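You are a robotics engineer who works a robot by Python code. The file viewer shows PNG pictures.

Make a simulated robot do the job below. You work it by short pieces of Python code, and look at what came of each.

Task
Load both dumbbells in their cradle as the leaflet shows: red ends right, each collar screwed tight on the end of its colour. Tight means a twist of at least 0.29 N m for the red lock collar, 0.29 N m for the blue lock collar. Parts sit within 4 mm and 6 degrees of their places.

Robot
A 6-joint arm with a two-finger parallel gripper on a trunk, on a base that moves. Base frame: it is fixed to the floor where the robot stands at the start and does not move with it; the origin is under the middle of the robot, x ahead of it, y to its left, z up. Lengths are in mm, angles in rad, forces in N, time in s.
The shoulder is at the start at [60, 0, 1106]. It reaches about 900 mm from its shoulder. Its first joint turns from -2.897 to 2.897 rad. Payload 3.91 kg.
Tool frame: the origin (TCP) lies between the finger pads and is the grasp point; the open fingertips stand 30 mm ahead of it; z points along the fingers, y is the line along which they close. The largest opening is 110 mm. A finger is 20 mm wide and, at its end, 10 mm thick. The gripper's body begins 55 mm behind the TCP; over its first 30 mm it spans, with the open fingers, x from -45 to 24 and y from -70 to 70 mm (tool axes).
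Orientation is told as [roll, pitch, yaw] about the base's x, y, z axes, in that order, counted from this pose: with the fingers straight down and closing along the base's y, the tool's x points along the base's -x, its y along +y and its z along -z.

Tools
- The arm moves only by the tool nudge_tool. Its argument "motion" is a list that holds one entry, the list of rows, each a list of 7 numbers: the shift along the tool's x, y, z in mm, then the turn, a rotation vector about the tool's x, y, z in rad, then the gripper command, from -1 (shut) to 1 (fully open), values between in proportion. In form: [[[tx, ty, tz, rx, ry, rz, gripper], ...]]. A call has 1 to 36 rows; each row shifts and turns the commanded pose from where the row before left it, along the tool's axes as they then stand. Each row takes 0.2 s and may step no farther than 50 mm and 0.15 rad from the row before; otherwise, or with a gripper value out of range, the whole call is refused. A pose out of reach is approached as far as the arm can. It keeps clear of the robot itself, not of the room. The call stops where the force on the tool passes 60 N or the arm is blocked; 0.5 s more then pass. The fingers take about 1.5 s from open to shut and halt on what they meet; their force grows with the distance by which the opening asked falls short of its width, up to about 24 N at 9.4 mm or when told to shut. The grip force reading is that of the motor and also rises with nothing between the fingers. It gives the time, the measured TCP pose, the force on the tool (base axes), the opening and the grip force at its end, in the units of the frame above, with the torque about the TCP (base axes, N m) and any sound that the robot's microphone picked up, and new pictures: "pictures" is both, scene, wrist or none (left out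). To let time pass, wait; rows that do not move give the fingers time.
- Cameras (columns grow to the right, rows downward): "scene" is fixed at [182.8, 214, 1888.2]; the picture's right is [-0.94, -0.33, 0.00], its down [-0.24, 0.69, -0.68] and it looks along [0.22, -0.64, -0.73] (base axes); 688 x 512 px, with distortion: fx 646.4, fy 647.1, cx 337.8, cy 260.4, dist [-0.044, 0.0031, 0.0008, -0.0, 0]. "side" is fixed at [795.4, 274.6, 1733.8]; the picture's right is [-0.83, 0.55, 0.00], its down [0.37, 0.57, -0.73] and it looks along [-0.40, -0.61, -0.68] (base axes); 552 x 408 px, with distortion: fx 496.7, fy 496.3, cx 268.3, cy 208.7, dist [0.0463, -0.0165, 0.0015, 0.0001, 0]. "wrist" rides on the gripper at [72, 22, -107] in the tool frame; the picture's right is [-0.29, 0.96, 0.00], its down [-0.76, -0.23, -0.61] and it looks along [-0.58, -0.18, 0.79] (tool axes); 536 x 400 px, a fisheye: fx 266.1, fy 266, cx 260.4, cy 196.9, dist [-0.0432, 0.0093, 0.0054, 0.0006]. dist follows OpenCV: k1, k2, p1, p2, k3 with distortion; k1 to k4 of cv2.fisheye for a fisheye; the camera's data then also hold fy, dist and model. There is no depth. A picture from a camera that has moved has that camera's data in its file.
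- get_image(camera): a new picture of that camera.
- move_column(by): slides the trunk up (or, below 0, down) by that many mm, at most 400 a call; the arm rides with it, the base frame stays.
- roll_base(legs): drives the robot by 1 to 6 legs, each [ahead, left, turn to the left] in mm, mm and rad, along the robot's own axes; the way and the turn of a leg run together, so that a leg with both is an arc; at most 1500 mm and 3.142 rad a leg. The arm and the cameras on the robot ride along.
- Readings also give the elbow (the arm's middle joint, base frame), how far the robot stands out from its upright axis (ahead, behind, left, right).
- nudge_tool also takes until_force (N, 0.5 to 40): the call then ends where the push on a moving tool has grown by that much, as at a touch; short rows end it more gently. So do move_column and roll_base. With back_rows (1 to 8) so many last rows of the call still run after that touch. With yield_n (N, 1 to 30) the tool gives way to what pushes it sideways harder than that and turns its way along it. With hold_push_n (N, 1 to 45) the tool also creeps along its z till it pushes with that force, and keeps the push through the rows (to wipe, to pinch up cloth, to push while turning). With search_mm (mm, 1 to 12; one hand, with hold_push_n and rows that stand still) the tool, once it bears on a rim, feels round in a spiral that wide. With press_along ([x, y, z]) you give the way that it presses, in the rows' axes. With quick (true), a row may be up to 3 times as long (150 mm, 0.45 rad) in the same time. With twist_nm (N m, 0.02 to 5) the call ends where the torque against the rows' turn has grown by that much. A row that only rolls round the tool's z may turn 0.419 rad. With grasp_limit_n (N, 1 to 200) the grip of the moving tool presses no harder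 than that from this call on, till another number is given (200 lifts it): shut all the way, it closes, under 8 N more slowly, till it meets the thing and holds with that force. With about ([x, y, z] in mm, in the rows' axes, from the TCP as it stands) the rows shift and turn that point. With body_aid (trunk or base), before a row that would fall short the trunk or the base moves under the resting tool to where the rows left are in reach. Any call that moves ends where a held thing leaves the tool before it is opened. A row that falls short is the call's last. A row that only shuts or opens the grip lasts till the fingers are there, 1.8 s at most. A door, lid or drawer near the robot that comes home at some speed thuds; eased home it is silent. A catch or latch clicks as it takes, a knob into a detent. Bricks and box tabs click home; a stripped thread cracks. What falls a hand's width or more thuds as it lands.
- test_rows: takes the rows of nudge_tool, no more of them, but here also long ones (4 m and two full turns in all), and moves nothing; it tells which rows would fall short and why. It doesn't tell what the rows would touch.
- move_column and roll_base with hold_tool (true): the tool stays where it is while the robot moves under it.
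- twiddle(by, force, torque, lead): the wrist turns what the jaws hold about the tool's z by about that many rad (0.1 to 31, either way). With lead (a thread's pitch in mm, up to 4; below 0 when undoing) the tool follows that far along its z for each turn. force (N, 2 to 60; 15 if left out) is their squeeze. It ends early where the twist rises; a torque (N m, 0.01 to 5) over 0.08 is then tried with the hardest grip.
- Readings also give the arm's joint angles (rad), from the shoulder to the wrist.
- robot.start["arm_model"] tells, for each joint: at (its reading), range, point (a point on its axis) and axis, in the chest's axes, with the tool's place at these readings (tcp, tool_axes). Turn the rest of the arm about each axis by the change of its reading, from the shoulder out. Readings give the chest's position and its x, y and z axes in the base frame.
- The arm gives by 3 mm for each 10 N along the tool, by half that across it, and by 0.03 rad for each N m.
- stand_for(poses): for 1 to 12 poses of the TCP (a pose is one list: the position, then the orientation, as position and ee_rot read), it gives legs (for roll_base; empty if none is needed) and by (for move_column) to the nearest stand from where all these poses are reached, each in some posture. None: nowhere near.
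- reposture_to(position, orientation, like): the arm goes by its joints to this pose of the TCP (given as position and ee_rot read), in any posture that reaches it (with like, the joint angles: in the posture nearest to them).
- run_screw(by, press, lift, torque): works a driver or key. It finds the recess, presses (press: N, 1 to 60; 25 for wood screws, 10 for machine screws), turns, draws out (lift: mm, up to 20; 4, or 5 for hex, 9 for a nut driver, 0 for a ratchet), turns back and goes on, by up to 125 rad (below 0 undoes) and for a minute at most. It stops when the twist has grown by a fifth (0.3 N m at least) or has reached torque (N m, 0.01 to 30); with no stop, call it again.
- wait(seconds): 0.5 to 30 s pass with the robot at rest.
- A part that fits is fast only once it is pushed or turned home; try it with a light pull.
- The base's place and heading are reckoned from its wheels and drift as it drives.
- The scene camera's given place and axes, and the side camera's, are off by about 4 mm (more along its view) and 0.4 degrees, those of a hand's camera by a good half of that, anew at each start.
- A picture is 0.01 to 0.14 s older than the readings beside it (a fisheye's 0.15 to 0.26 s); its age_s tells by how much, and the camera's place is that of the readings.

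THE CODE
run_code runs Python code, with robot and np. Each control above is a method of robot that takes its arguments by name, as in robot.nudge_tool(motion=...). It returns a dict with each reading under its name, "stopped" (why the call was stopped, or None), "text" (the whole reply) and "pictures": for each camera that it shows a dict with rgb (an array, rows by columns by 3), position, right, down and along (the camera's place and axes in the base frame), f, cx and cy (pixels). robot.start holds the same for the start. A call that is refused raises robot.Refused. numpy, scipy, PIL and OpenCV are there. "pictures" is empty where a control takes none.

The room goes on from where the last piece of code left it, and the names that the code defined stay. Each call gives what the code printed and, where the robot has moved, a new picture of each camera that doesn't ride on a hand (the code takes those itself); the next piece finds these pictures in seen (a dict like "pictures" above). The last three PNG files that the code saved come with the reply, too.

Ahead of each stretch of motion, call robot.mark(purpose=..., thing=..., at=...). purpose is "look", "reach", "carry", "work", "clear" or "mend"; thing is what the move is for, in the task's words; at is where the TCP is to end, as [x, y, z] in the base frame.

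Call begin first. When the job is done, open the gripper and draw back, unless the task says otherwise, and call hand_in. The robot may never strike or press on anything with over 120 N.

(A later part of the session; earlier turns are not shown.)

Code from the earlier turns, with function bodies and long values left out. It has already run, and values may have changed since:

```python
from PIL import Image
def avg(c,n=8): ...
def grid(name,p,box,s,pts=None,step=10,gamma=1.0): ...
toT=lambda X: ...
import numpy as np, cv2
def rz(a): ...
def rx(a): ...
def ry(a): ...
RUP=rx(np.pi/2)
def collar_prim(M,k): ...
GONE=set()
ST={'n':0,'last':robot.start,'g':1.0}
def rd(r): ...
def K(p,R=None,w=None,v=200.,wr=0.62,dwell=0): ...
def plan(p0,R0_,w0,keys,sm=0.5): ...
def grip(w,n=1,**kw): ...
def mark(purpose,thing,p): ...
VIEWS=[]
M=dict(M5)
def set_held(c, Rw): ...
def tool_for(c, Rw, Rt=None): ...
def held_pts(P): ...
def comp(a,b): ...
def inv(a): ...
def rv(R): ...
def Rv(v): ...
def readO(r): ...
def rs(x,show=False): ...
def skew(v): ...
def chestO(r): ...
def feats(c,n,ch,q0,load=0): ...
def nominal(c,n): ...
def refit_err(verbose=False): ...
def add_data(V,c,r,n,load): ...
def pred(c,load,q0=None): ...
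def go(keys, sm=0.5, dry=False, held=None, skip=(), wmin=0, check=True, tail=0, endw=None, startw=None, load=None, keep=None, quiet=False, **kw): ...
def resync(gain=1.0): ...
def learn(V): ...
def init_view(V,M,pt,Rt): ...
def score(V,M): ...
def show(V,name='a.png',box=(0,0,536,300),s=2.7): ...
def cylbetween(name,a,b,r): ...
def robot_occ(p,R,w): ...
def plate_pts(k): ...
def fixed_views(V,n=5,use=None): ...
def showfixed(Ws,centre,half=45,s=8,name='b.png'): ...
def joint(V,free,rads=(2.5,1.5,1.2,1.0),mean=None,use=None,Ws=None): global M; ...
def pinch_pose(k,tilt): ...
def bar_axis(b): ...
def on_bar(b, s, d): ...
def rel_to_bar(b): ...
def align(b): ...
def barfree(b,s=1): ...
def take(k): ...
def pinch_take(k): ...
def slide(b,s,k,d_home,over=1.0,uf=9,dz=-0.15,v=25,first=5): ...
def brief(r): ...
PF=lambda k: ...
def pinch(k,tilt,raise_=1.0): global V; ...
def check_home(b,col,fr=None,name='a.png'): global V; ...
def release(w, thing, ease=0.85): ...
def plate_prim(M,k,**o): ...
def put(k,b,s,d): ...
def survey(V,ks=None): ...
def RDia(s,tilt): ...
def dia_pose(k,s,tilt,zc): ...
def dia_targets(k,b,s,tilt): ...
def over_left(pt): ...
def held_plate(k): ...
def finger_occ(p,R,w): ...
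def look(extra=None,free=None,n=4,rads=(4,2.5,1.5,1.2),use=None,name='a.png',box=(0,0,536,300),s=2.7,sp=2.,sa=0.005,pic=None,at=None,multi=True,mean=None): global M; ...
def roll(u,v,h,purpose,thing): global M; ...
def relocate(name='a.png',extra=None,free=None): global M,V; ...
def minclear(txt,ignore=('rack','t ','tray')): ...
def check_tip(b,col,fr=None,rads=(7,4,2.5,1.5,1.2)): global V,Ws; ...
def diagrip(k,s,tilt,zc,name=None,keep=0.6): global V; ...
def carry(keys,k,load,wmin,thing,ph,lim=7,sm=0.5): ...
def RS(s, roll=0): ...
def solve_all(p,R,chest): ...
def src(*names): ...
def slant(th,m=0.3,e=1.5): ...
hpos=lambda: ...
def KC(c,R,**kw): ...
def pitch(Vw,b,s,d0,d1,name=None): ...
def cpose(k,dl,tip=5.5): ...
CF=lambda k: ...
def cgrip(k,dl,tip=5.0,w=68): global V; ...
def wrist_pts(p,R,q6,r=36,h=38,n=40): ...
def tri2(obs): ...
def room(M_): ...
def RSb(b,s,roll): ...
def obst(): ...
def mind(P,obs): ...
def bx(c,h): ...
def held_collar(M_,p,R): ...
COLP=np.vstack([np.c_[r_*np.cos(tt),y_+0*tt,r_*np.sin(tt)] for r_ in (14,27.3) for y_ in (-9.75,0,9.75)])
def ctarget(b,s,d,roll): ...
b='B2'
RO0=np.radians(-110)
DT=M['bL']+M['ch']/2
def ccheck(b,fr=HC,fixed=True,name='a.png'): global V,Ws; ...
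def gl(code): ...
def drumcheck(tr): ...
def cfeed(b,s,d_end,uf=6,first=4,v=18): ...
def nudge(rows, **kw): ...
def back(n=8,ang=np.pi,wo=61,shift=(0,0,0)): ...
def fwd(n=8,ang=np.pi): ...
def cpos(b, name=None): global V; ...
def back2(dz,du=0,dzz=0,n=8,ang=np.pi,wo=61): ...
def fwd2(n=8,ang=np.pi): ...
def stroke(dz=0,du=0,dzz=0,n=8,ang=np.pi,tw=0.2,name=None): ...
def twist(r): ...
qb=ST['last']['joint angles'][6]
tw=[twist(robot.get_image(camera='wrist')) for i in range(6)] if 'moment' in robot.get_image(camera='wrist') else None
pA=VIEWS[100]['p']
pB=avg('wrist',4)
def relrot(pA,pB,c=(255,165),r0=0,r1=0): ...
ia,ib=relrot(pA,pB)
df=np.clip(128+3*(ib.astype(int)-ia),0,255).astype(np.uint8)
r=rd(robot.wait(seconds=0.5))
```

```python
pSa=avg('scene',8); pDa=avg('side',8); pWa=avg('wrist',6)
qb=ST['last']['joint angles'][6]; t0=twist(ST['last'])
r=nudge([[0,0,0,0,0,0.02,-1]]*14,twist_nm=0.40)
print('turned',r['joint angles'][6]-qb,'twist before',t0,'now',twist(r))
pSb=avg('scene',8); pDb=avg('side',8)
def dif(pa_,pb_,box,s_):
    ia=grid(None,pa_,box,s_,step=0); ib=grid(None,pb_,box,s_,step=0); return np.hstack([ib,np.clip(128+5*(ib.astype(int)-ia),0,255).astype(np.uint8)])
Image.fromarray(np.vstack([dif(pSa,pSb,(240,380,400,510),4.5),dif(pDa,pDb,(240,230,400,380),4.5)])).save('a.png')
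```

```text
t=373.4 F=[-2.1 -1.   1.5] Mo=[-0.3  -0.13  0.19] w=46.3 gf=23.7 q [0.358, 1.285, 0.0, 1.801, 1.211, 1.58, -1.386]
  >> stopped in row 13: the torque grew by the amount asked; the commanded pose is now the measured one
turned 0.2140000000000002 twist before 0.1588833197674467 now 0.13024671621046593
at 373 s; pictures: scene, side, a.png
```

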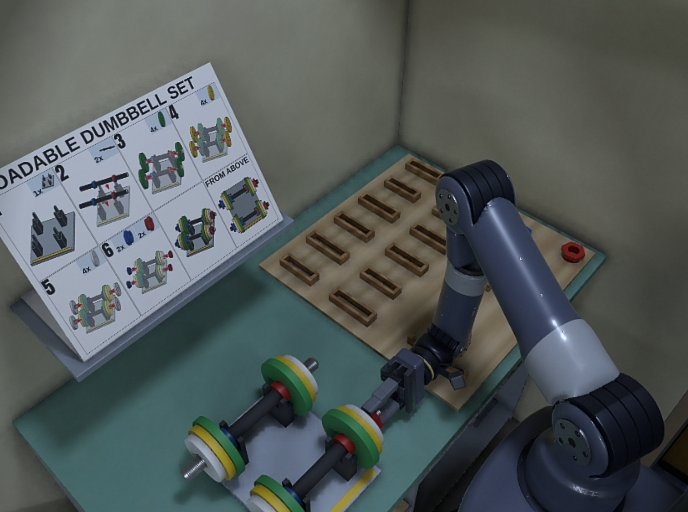

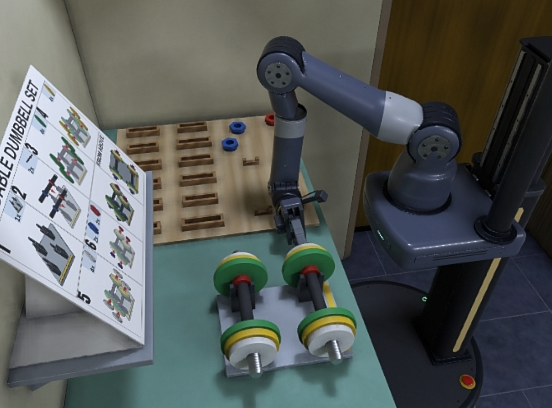

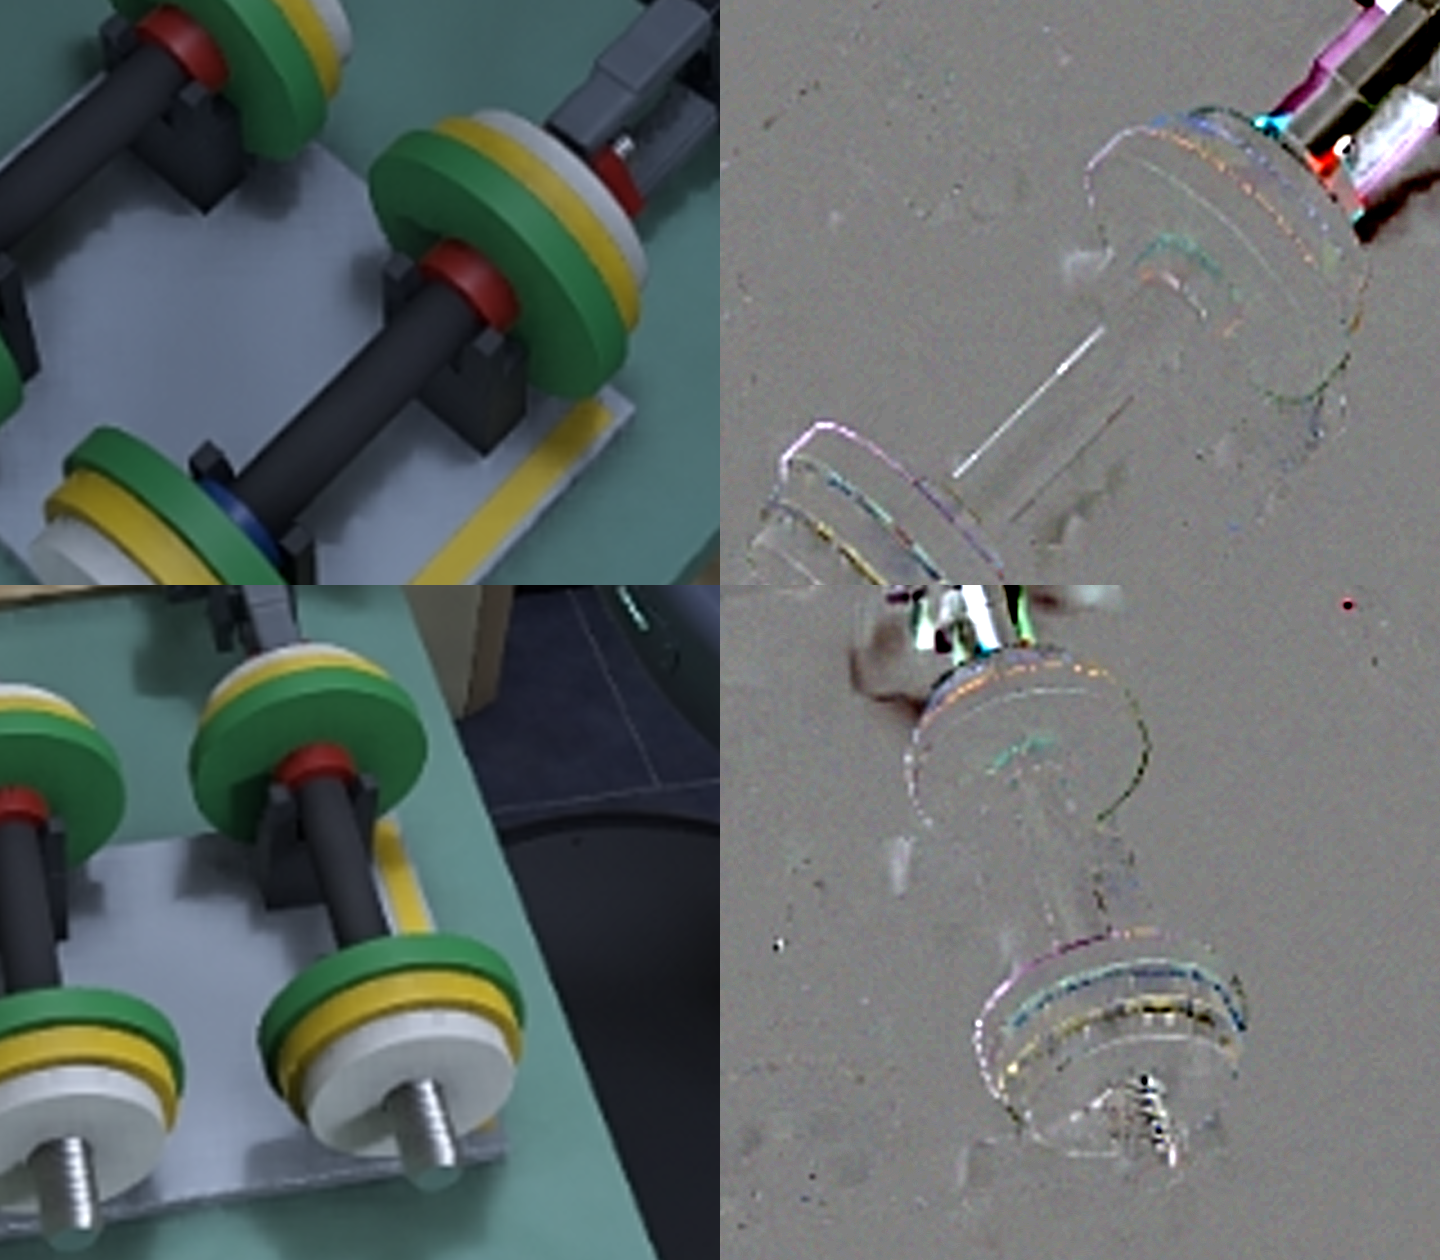

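```python
x,o=cpos(b)
ONC={}
def put_collar(k,b,s,d):
    y=bar_axis(b)[1][:,1]*s; Rw=ST['R']@ST['hR']; Rw=Rv(np.cross(Rw[:,1],y))@Rw@ry(M['hhcb']); ONC[k]=(b,s,bar_axis(b)[1].T@Rw); M[k+'d']=d; M[k+'r']=0.; GONE.discard(k)
_collar0=collar_prim
def collar_prim(M_,k):
    if k not in ONC: return _collar0(M_,k)
    b_,s_,Rl=ONC[k]; Rb=rz(M_[b_+'a'])@rx(M_[b_+'b']); y=Rb[:,1]*s_; c=np.array([M_[b_+'u'],M_[b_+'v'],M_[b_+'z']])+y*M_[k+'d']; Rw=Rb@Rl@ry(M_[k+'r'])
    return [('hex',k,c+y*(M_['ch']-M_['chh'])/2,Rw,(M_['af'],M_['chh']/2,M_['crh']),{}),('cyl',k+'b',c-y*M_['chh']/2,Rw,(M_['af']/2-1,(M_['ch']-M_['chh'])/2,M_['crh']),dict(occ=1))]
put_collar('r1','B2',-1,122.8)
k='r2'; dl=M['r2a']-2*np.pi/3; tg,Rg=cpose(k,dl); hv=tg+[0,0,48]
def leave(s):
    pa=ST['p'].copy(); return [K(pa+[0,s*14,0],w=66,v=70),K(pa+[0,s*36,10],v=110)]
pa=ST['p'].copy(); Ra=ST['R'].copy(); dR_=rv(Rg@Ra.T); print(dR_,np.linalg.norm(dR_))
keys=leave(-1)+[K(pa+[0,-62,60],Rv(0.08*dR_)@Ra,v=160),K((392,-520,985),Rv(0.6*dR_)@Ra,w=68,v=220,wr=0.7),K(hv+[4,45,40],Rg,v=220,wr=0.7),K(hv,v=90)]
w_keep=ST['w']; ST['w']=66.
go(keys,dry=True); print(drumcheck(plan(ST['p'],ST['R'],66,keys,0.5))); ST['w']=w_keep
```

```text
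fit v101:283/0.38
cd=123.44(0.19) hhcb=0.0015(0.0134)
  true [ 409.86 -200.53  899.71] true-aim [-1.2   1.49  0.99] [ -1.1 -10.4  -1.9] score 154/297
   collar d 123.44 in tool [-0.73 -0.32 30.  ] tool off axis u -0.64 z 0.38 along 153.44 lean [-0.0016  0.0003]
[-1.08209164  1.38815928 -1.38555519] 2.240016001127716
25 rows; fing/r1 4.7@1 fing/B2t 9.4@3 fing/B2e 10.3@3 fing/r1b 10.8@0 fing/W2 13.4@0 body/supp 14.4@0 body/wallR 16.9@24
   ikerr 0.0 qmin [ 0.38  0.66  0.92 -0.01  1.03 -1.42] qmax [1.13 1.28 1.93 1.2  1.59 0.82] maxstep 0.15 arm:{'tray': 30, 'table': 38, 'supp': 10, 'wallR': 21}
   every row is in reach
drum supp 18.8 wallR 20.0 tray 38.7 | hand wallR 13.1 tray 20.8 table 21.9
at 373 s; pictures: scene, side
```

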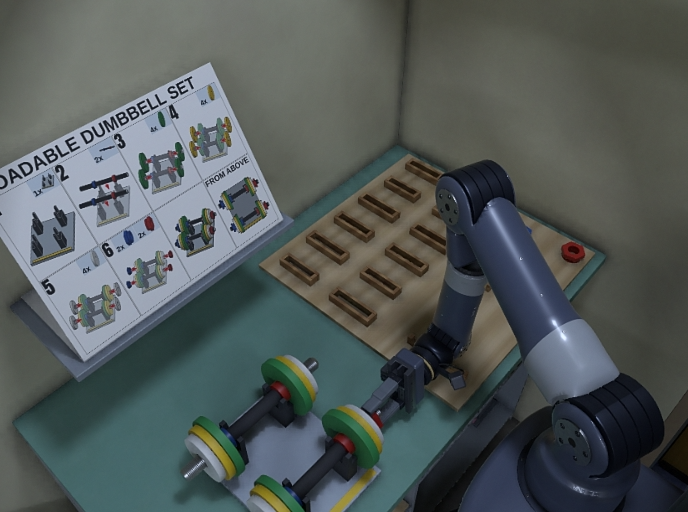

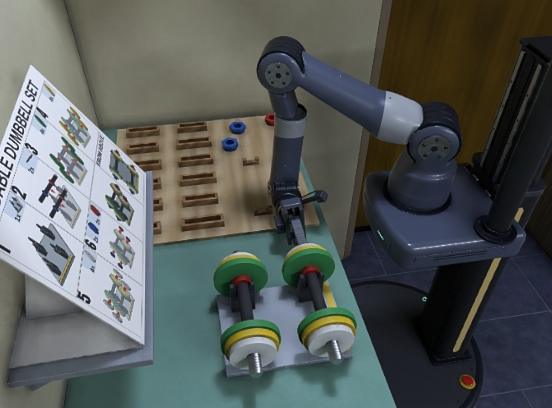

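```python
release(66,'first red lock collar')
keys=leave(-1)+[K(pa+[0,-62,60],Rv(0.08*dR_)@Ra,v=160),K((392,-520,985),Rv(0.6*dR_)@Ra,w=68,v=220,wr=0.7),K(hv+[4,48,40],Rg,v=220,wr=0.7),K(hv+[0,4,0],v=90)]
mark('reach','second red lock collar',tg)
r=go(keys,check=False); assert not r['stopped']
V=look(free=CF('r2'),sp=3,rads=(7,4,2.5,1.5,1.2),name='a.png'); learn(V)
```

```text
t=374.1 F=[-0.8 -0.3 -0.1] Mo=[-0.07 -0.02  0.01] w=66.2 gf=0.1 q [0.358, 1.283, 0.0, 1.801, 1.211, 1.581, -1.388]
t=380.0 F=[0.4 0.1 0.2] Mo=[ 0.   -0.01  0.  ] w=67.4 gf=0.2 q [1.11, 1.093, 0.0, 0.965, -0.017, 1.082, 0.822]
  aim [ 363.1 -828.1  907.7] read-cmd [ 0.7  1.  -1. ] [-0.2  5.7 -0.6]
fit v102:106/0.15
r2u=362.43(0.12) r2v=-831.87(0.19) r2a=0.1677(0.0135)
  true [ 363.42 -827.12  906.4 ] true-aim [ 0.27  0.93 -1.32] [-2.3  4.4  0.1] score 85/107
at 380 s; pictures: scene, side, a.png
```

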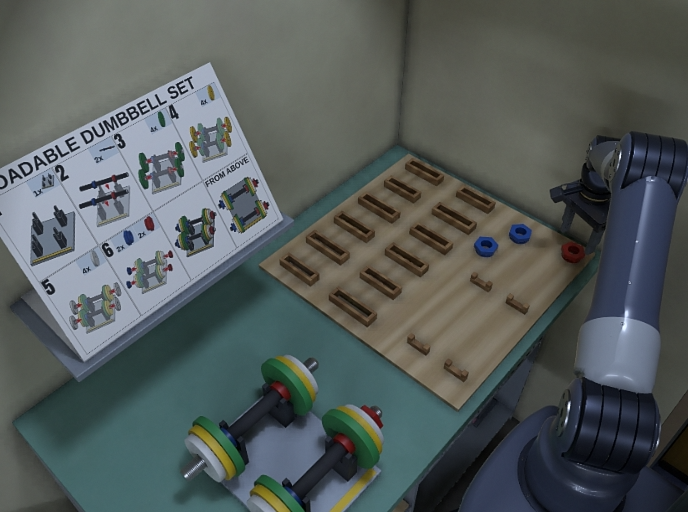

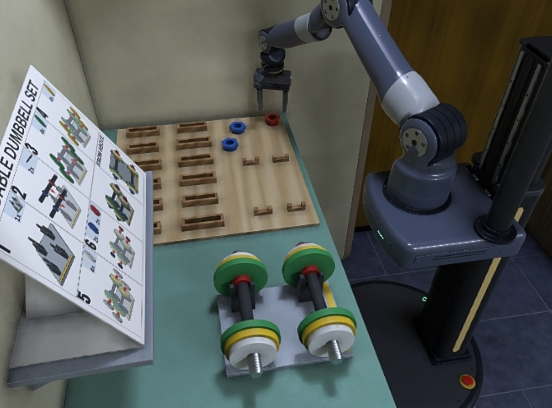

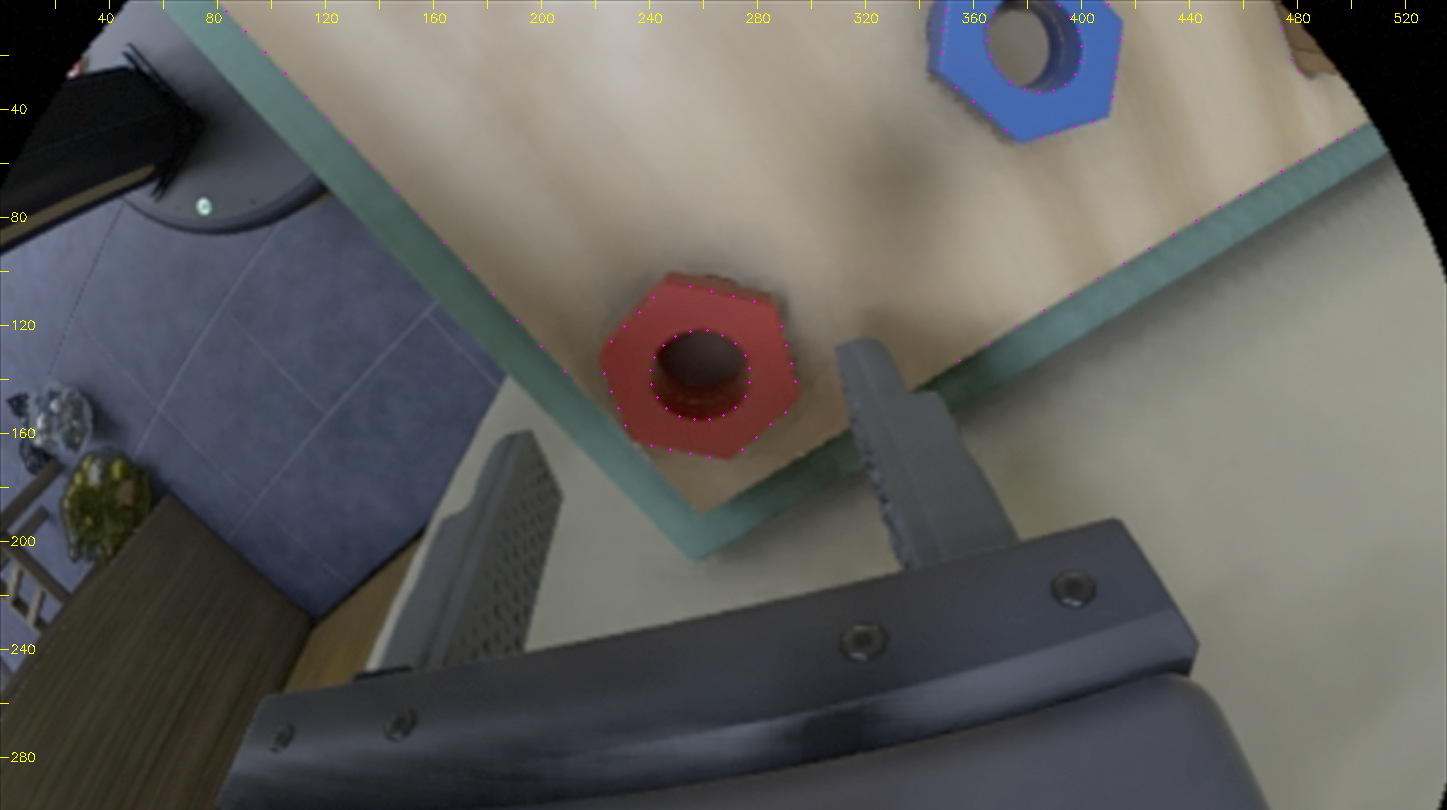

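```python
def cshut(k):
    global V
    r=grip(0); assert abs(r['grip_width']-46.3)<1.2
    V=look(free={k+'u':0.5,k+'v':0.5,k+'a':0.02},name=None,multi=False)
    set_held((M[k+'u'],M[k+'v'],M['tz']+M['ch']/2),rz(M[k+'a'])@RUP); GONE.add(k)
x=cgrip('r2',M['r2a']-2*np.pi/3)
assert abs(x[0])<2 and abs(x[1])<4 and 22<x[2]<28
cshut('r2')
b='B1'; s=-1
pt,Rt=ctarget(b,s,DT+8,RO0); pa=ST['p'].copy(); Ra=ST['R'].copy(); dR_=rv(Rt@Ra.T); print(pt,dR_)
keys=[K(pa+[2,8,40],v=90),K(pa+[25,90,95],Rv(0.12*dR_)@Ra,v=190,wr=0.7),K((520,-430,975),Rv(0.8*dR_)@Ra,v=200,wr=0.7),K(pt+[0,-32,45],Rt,v=170,wr=0.7),K(pt+[0,-9,5],v=90),K(pt,v=35)]
go(keys,sm=0.6,dry=True,held=held_pts(COLP),wmin=47,load=1)
print(drumcheck(plan(ST['p'],ST['R'],ST['w'],keys,0.6)))
```

```text
t=381.7 F=[-0.1 -0.2 -0.5] Mo=[ 0.03 -0.02 -0.02] w=67.4 gf=0.0 q [1.117, 1.182, 0.0, 0.942, -0.016, 1.018, 0.824]
  aim [ 362.4 -831.9  859.2] read-cmd [0.8 2.1 1.2] [-1.7  9.5  3. ]
fit v103:97/0.16
r2u=362.08(0.12) r2v=-831.76(0.17) r2a=0.1727(0.0102)
  true [ 362.23 -831.07  860.35] true-aim [-0.2   0.79  1.13] [-1.8  2.   1.4] score 73/97
collar in tool [-0.63  0.13 26.38]
t=382.8 F=[-0.4  0.   0.4] Mo=[-0.03  0.05  0.  ] w=46.2 gf=24.0 q [1.117, 1.183, 0.0, 0.939, -0.012, 1.019, 0.822]
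fit v104:90/0.18
r2u=361.78(0.13) r2v=-831.49(0.18) r2a=0.1733(0.0111)
  true [ 362.57 -830.89  860.19] true-aim [ 0.34  0.19 -0.16] [ 1.7 -0.7 -0.3] score 67/90
in hand [-0.83 -0.5  26.22]
[ 558.48684868 -242.14719547  898.68915336] [ 0.77942199 -1.70938899  1.69673786]
30 rows; fing/tray 9.1@0 held/B1t 9.2@29 held/B1e 12.1@29 body/tray 13.2@29 body/rack 13.7@26 fing/table 17.1@0 body/wallR 18.7@0
   ikerr 0.0 qmin [ 0.34  0.84  0.93 -0.01  1.02 -1.46] qmax [1.13 1.36 1.49 1.28 1.75 0.81] maxstep 0.15 arm:{'wallR': 23, 'rack': 17, 'tray': 29, 'table': 37, 'supp': 50}
   every row is in reach
drum wallR 21.8 rack 27.8 tray 28.1 | hand tray 9.3 rack 10.7 wallR 14.9
at 383 s; pictures: scene, side, a.png
```

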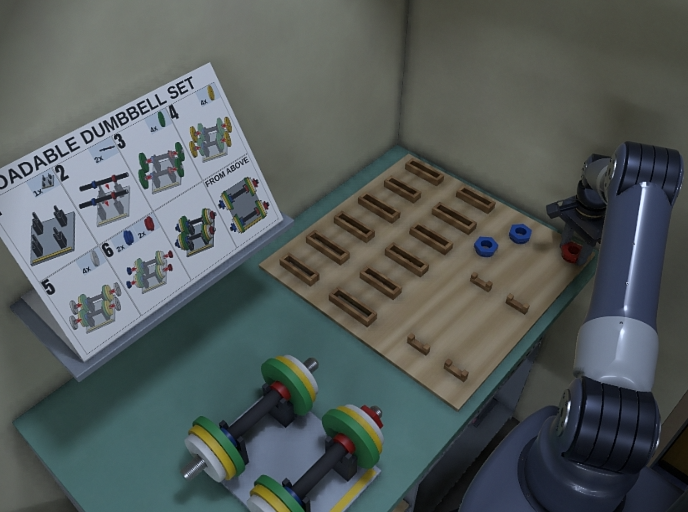

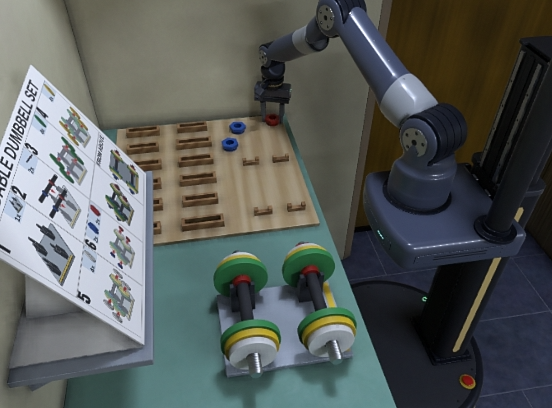

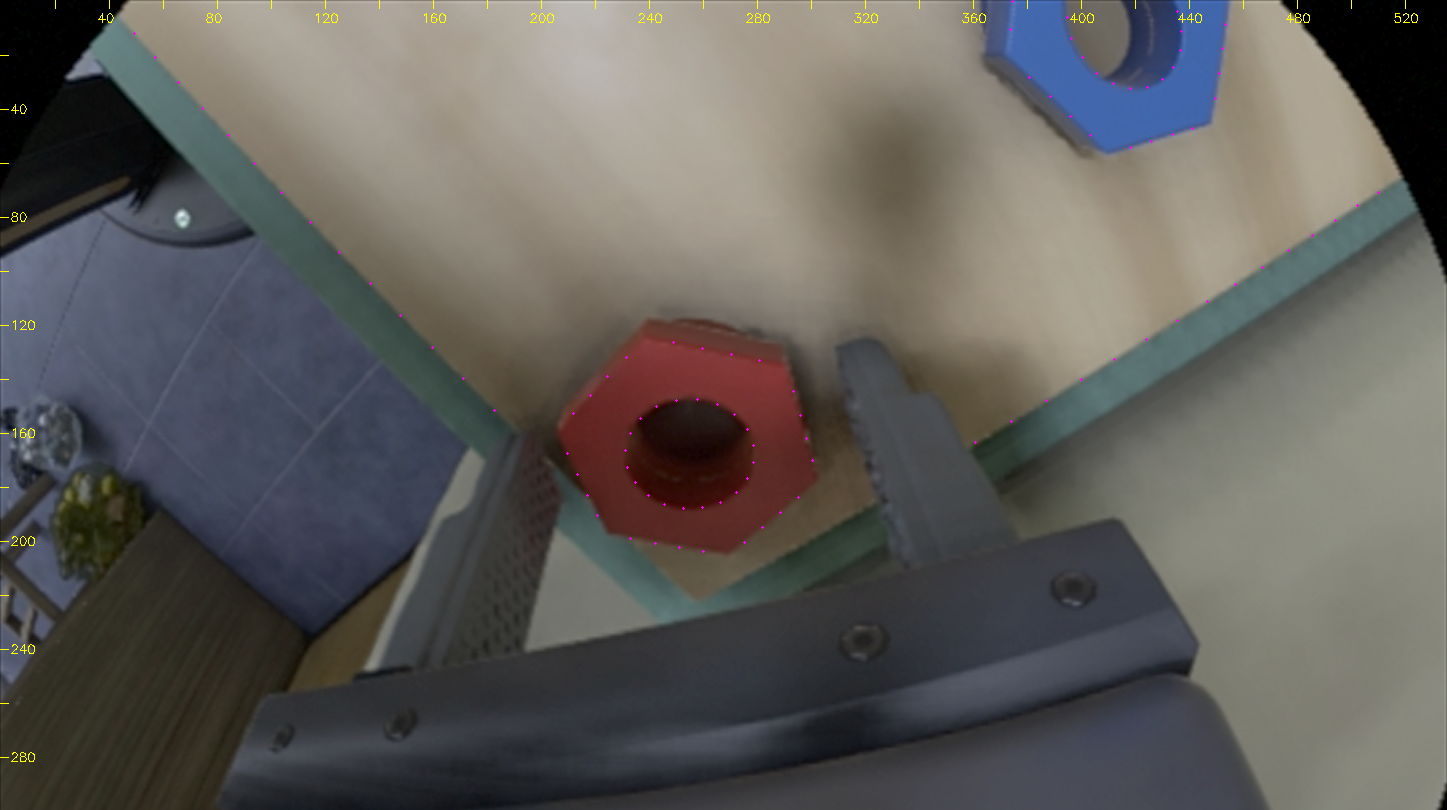

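```python
keys=[K(pa+[2,8,40],v=90),K(pa+[25,90,95],Rv(0.12*dR_)@Ra,v=190,wr=0.7),K((520,-430,975),Rv(0.8*dR_)@Ra,v=200,wr=0.7),K(pt+[0,-24,45],Rt,v=170,wr=0.7),K(pt+[0,-6,5],v=90),K(pt,v=35)]
print(drumcheck(plan(ST['p'],ST['R'],ST['w'],keys,0.6)))
mark('carry','second red lock collar',pt)
r=go(keys,sm=0.6,check=False,load=1.5); assert not r['stopped']
ccheck(b); learn(V)
```

```text
drum wallR 21.8 rack 27.8 tray 28.1 | hand tray 9.3 rack 11.6 wallR 14.9
t=389.7 F=[ 0.6 -0.5 -1.6] Mo=[-0.03 -0.    0.03] w=46.2 gf=23.5 q [0.332, 1.358, 0.0, 1.304, 1.285, 1.705, -1.435]
  aim [ 558.5 -242.1  898.7] read-cmd [ 0.1  0.5 -0.5] [-2.3 10.  -3. ]
fit v105:334/0.30
hx=-0.66(0.13) hy=-0.51(0.09) hz=26.33(0.21) hha=0.0009(0.0041) hhb=0.0006(0.0042) hhcb=-0.0037(0.0067) B1u=562.01(0.12) B1v=-48.26(0.19) B1z=898.51(0.15) B1a=-0.0185(0.0014) B1b=0.0016(0.0009)
  true [ 558.55 -241.21  898.7 ] true-aim [0.06 0.93 0.01] [-3.  15.7 -5.2] score 188/347
  held rel. to bar: du 0.87 along -166.66 dz 0.13; axis lean u -0.0030 z -0.0026
fit v105:324/0.36 v105scene:1270/0.15 v105side:1459/0.18
hx=-0.53(0.13) hy=-0.43(0.09) hz=26.09(0.20) hha=0.0020(0.0041) hhb=0.0020(0.0042) hhcb=-0.0052(0.0068) B1u=561.98(0.05) B1v=-46.35(0.05) B1z=898.68(0.08) B1a=-0.0095(0.0005) B1b=0.0012(0.0005)
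  true [ 559.94 -239.45  899.11] shift [1.39 1.76 0.42]
  held rel. to bar: du 0.47 along -167.02 dz 0.30; axis lean u -0.0017 z -0.0043
at 390 s; pictures: scene, side, b.png, a.png
```

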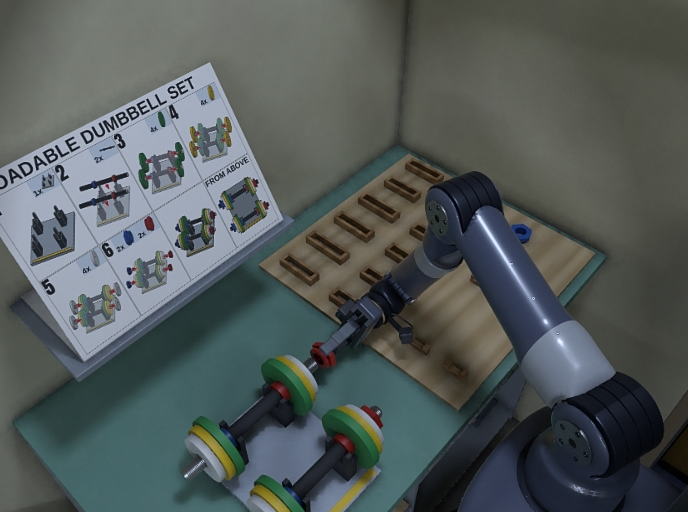

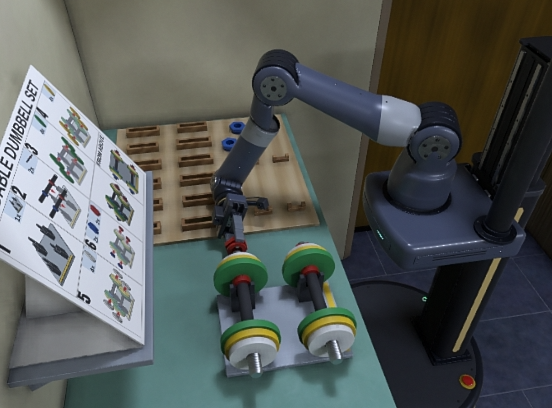

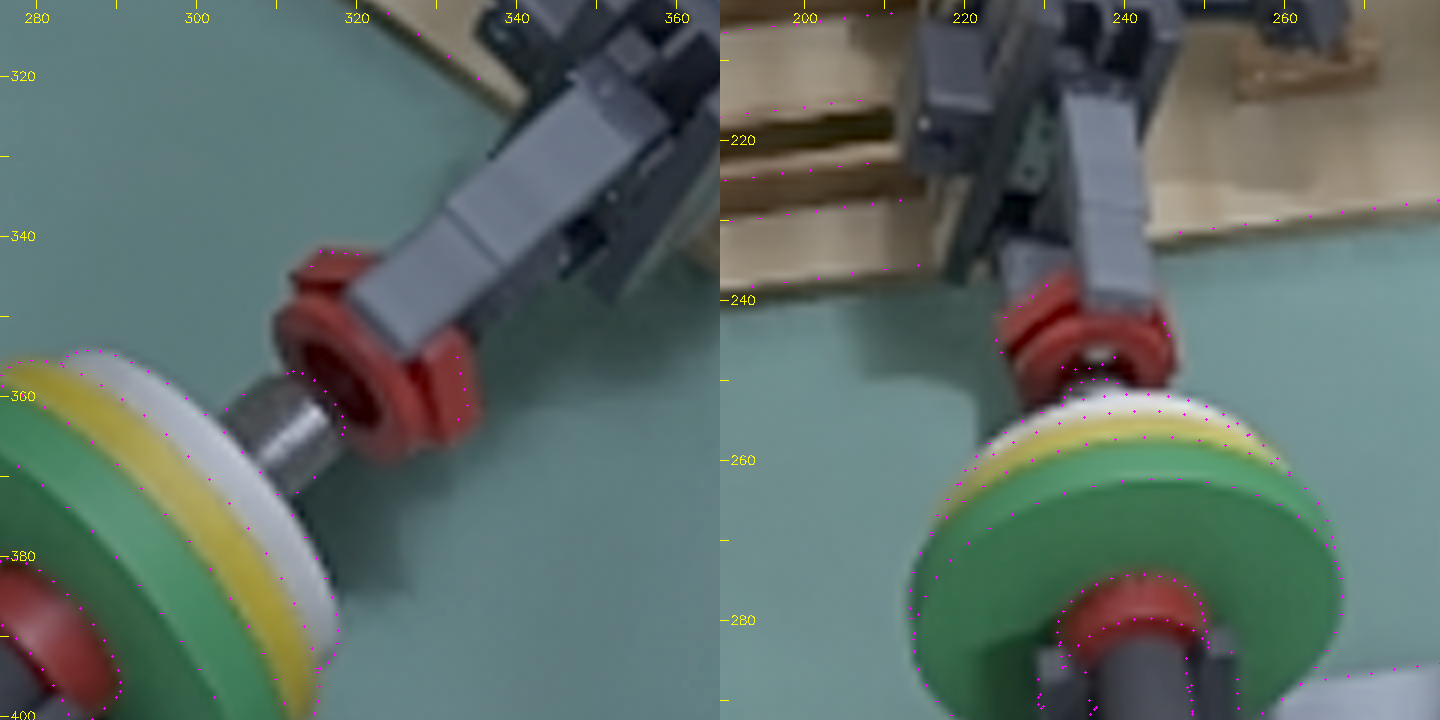

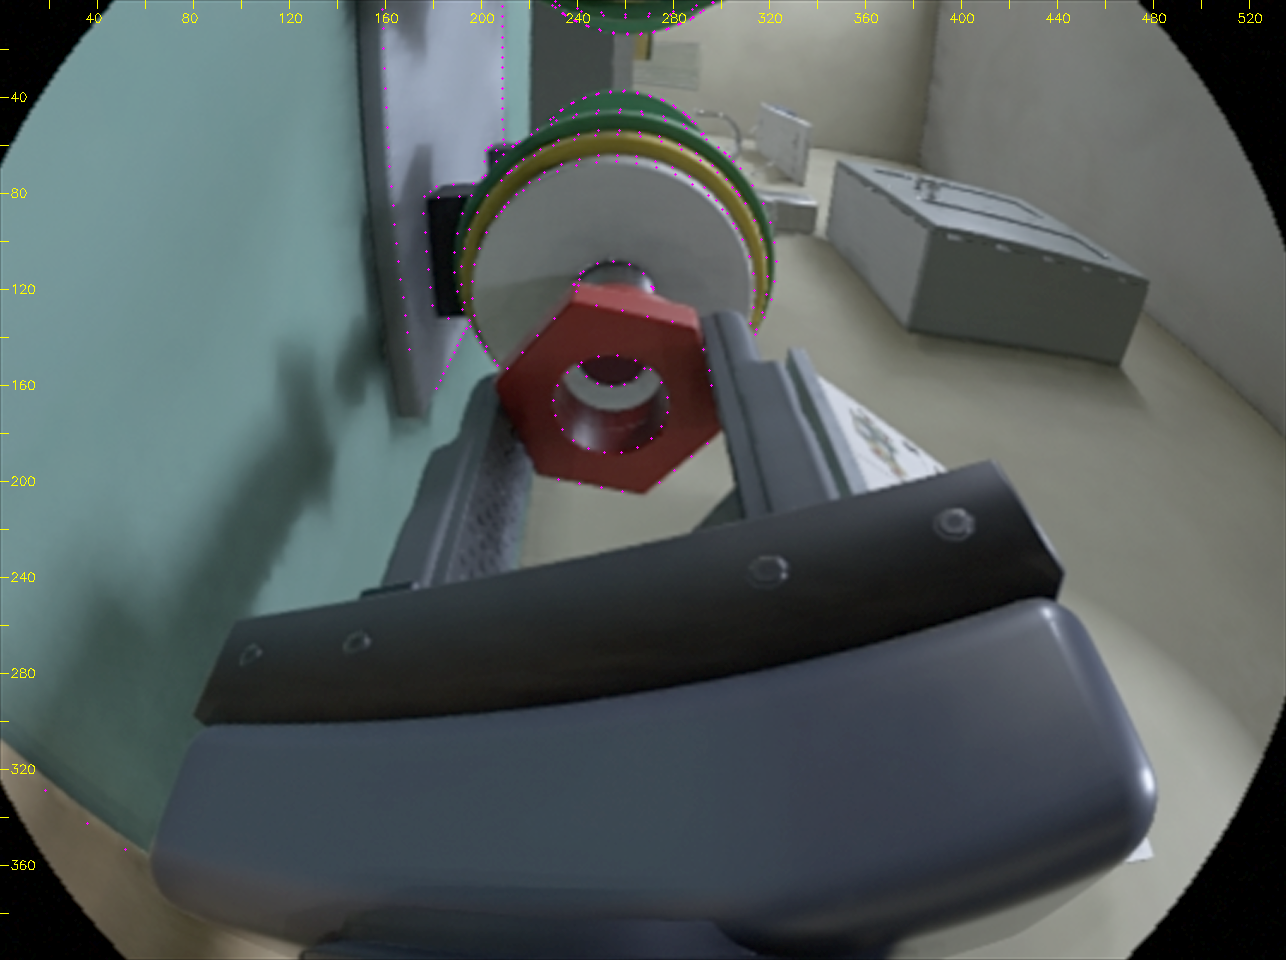

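```python
def cfeed(b,s,d_end,off=(0,0,0),uf=10,first=4,v=20):
    Rt=align(b); d=abs(rel_to_bar(b)[1])
    p1,_=tool_for(on_bar(b,s,d-first)+off,None,Rt); p2,_=tool_for(on_bar(b,s,d_end)+off,None,Rt)
    return go([K(p1,Rt,v=15),K(p2,v=v)],sm=0.2,check=False,until_force=uf,keep=1)
r=cfeed(b,s,136.5,off=np.array([1.1,0,-0.3]))
M['cd']=141.4; x,o=cpos(b,'a.png')
```

```text
held rel. to bar: du 0.47 along -167.02 dz 0.30; axis lean u -0.0017 z -0.0043
t=392.4 F=[-0.6 -3.4  1.3] Mo=[-0.04  0.02  0.03] w=46.2 gf=23.8 q [0.279, 1.36, 0.0, 1.321, 1.332, 1.688, -1.456]
  >> stopped in row 10: the force on the tool changed by as much as was asked; the commanded pose now lies on the row's line, as far along as the tool got
  aim [ 560.8 -213.1  898.4] read-cmd [ 0.2  0.  -0.2] [ 7.1 -0.2  1.3]
fit v106:298/0.41
cd=143.13(0.17) hhcb=0.0434(0.0123)
  true [ 561.01 -213.83  898.47] true-aim [ 0.2  -0.7   0.02] [  6.5 -10.7   2.2] score 150/313
   collar d 143.13 in tool [ 0.65  0.09 24.35] tool off axis u 0.61 z -0.01 along 167.48 lean [0.0014 0.006 ]
at 392 s; pictures: scene, side, a.png
```

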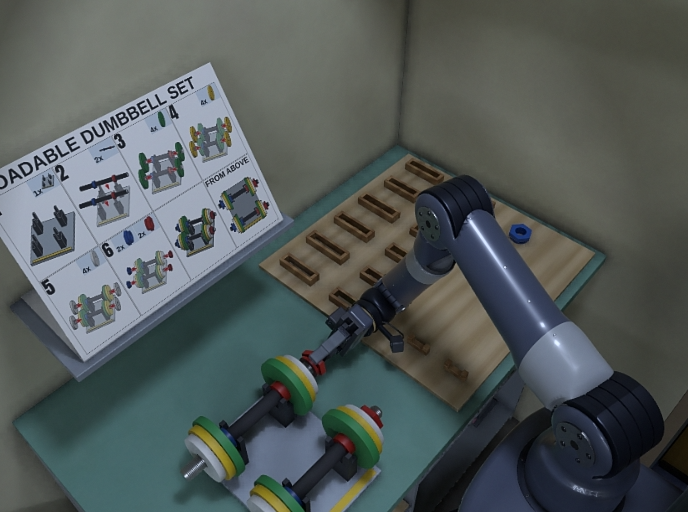

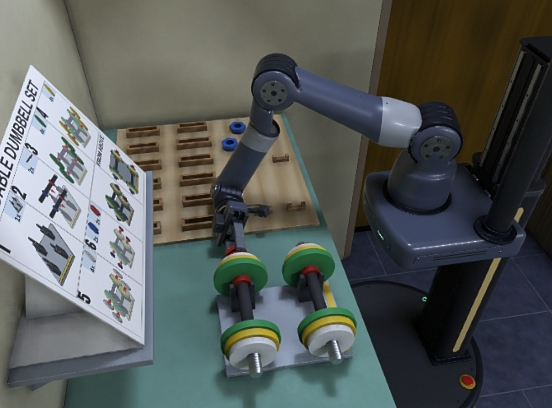

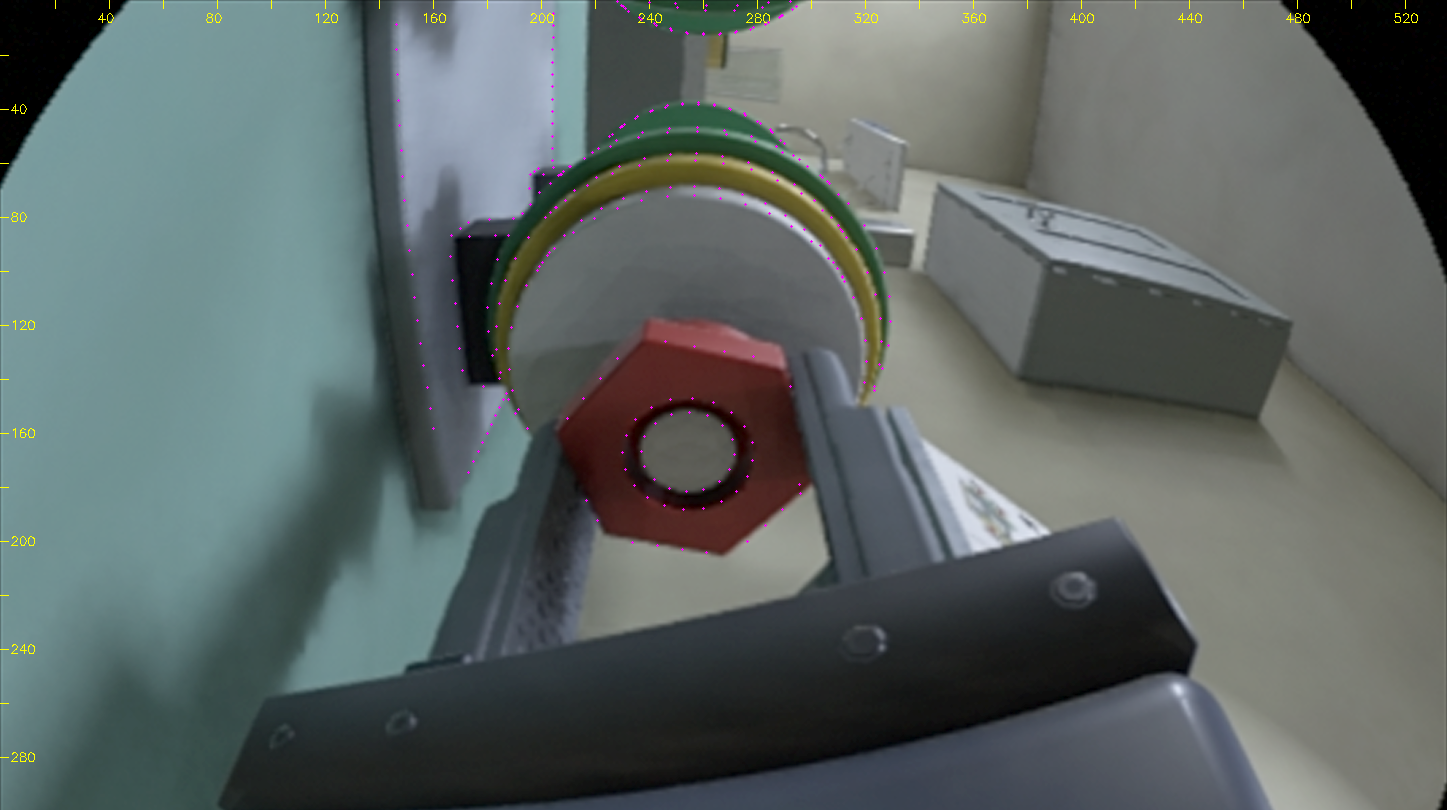

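```python
LEAD=5.0; LOG=[]
mark('work','second red lock collar',tool_for(on_bar(b,s,122.6),None,ST['R'])[0])
ST['load']=0
r=nudge(fwd(10),hold_push_n=4,twist_nm=0.2); M['cd']-=2.5; x1,o1=cpos(b)
r=nudge(back2(-1.3)); x0,o0=cpos(b,'a.png')
```

```text
t=394.9 F=[-5.3 -2.7 -2.6] Mo=[-0.15 -0.02  0.13] w=46.2 gf=23.8 q [0.274, 1.353, 0.0, 1.33, 1.328, 1.676, 1.689]
fit v107:292/0.42
cd=141.50(0.17) hhcb=-0.0093(0.0122)
  true [ 560.49 -212.77  898.29] true-aim [-0.94 -0.54  0.69] [ -2.4 -51.1  -2.7] score 144/312
   collar d 141.50 in tool [ 0.07 -0.24 24.93] tool off axis u 0.08 z -0.19 along 166.43 lean [-0.0021 -0.0025]
t=398.4 F=[-1.7 -0.8  1.7] Mo=[-0.01 -0.03  0.03] w=46.2 gf=24.1 q [0.276, 1.354, 0.0, 1.326, 1.333, 1.679, -1.457]
fit v108:296/0.45
cd=140.86(0.18) hhcb=0.0329(0.0126)
  true [ 560.4  -212.39  898.37] true-aim [-0.08  1.69  0.08] [ 3.4 56.7 -7. ] score 146/311
   collar d 140.86 in tool [ 0.07  0.13 25.18] tool off axis u -0.01 z -0.11 along 166.04 lean [0.0049 0.0003]
at 398 s; pictures: scene, side, a.png
```

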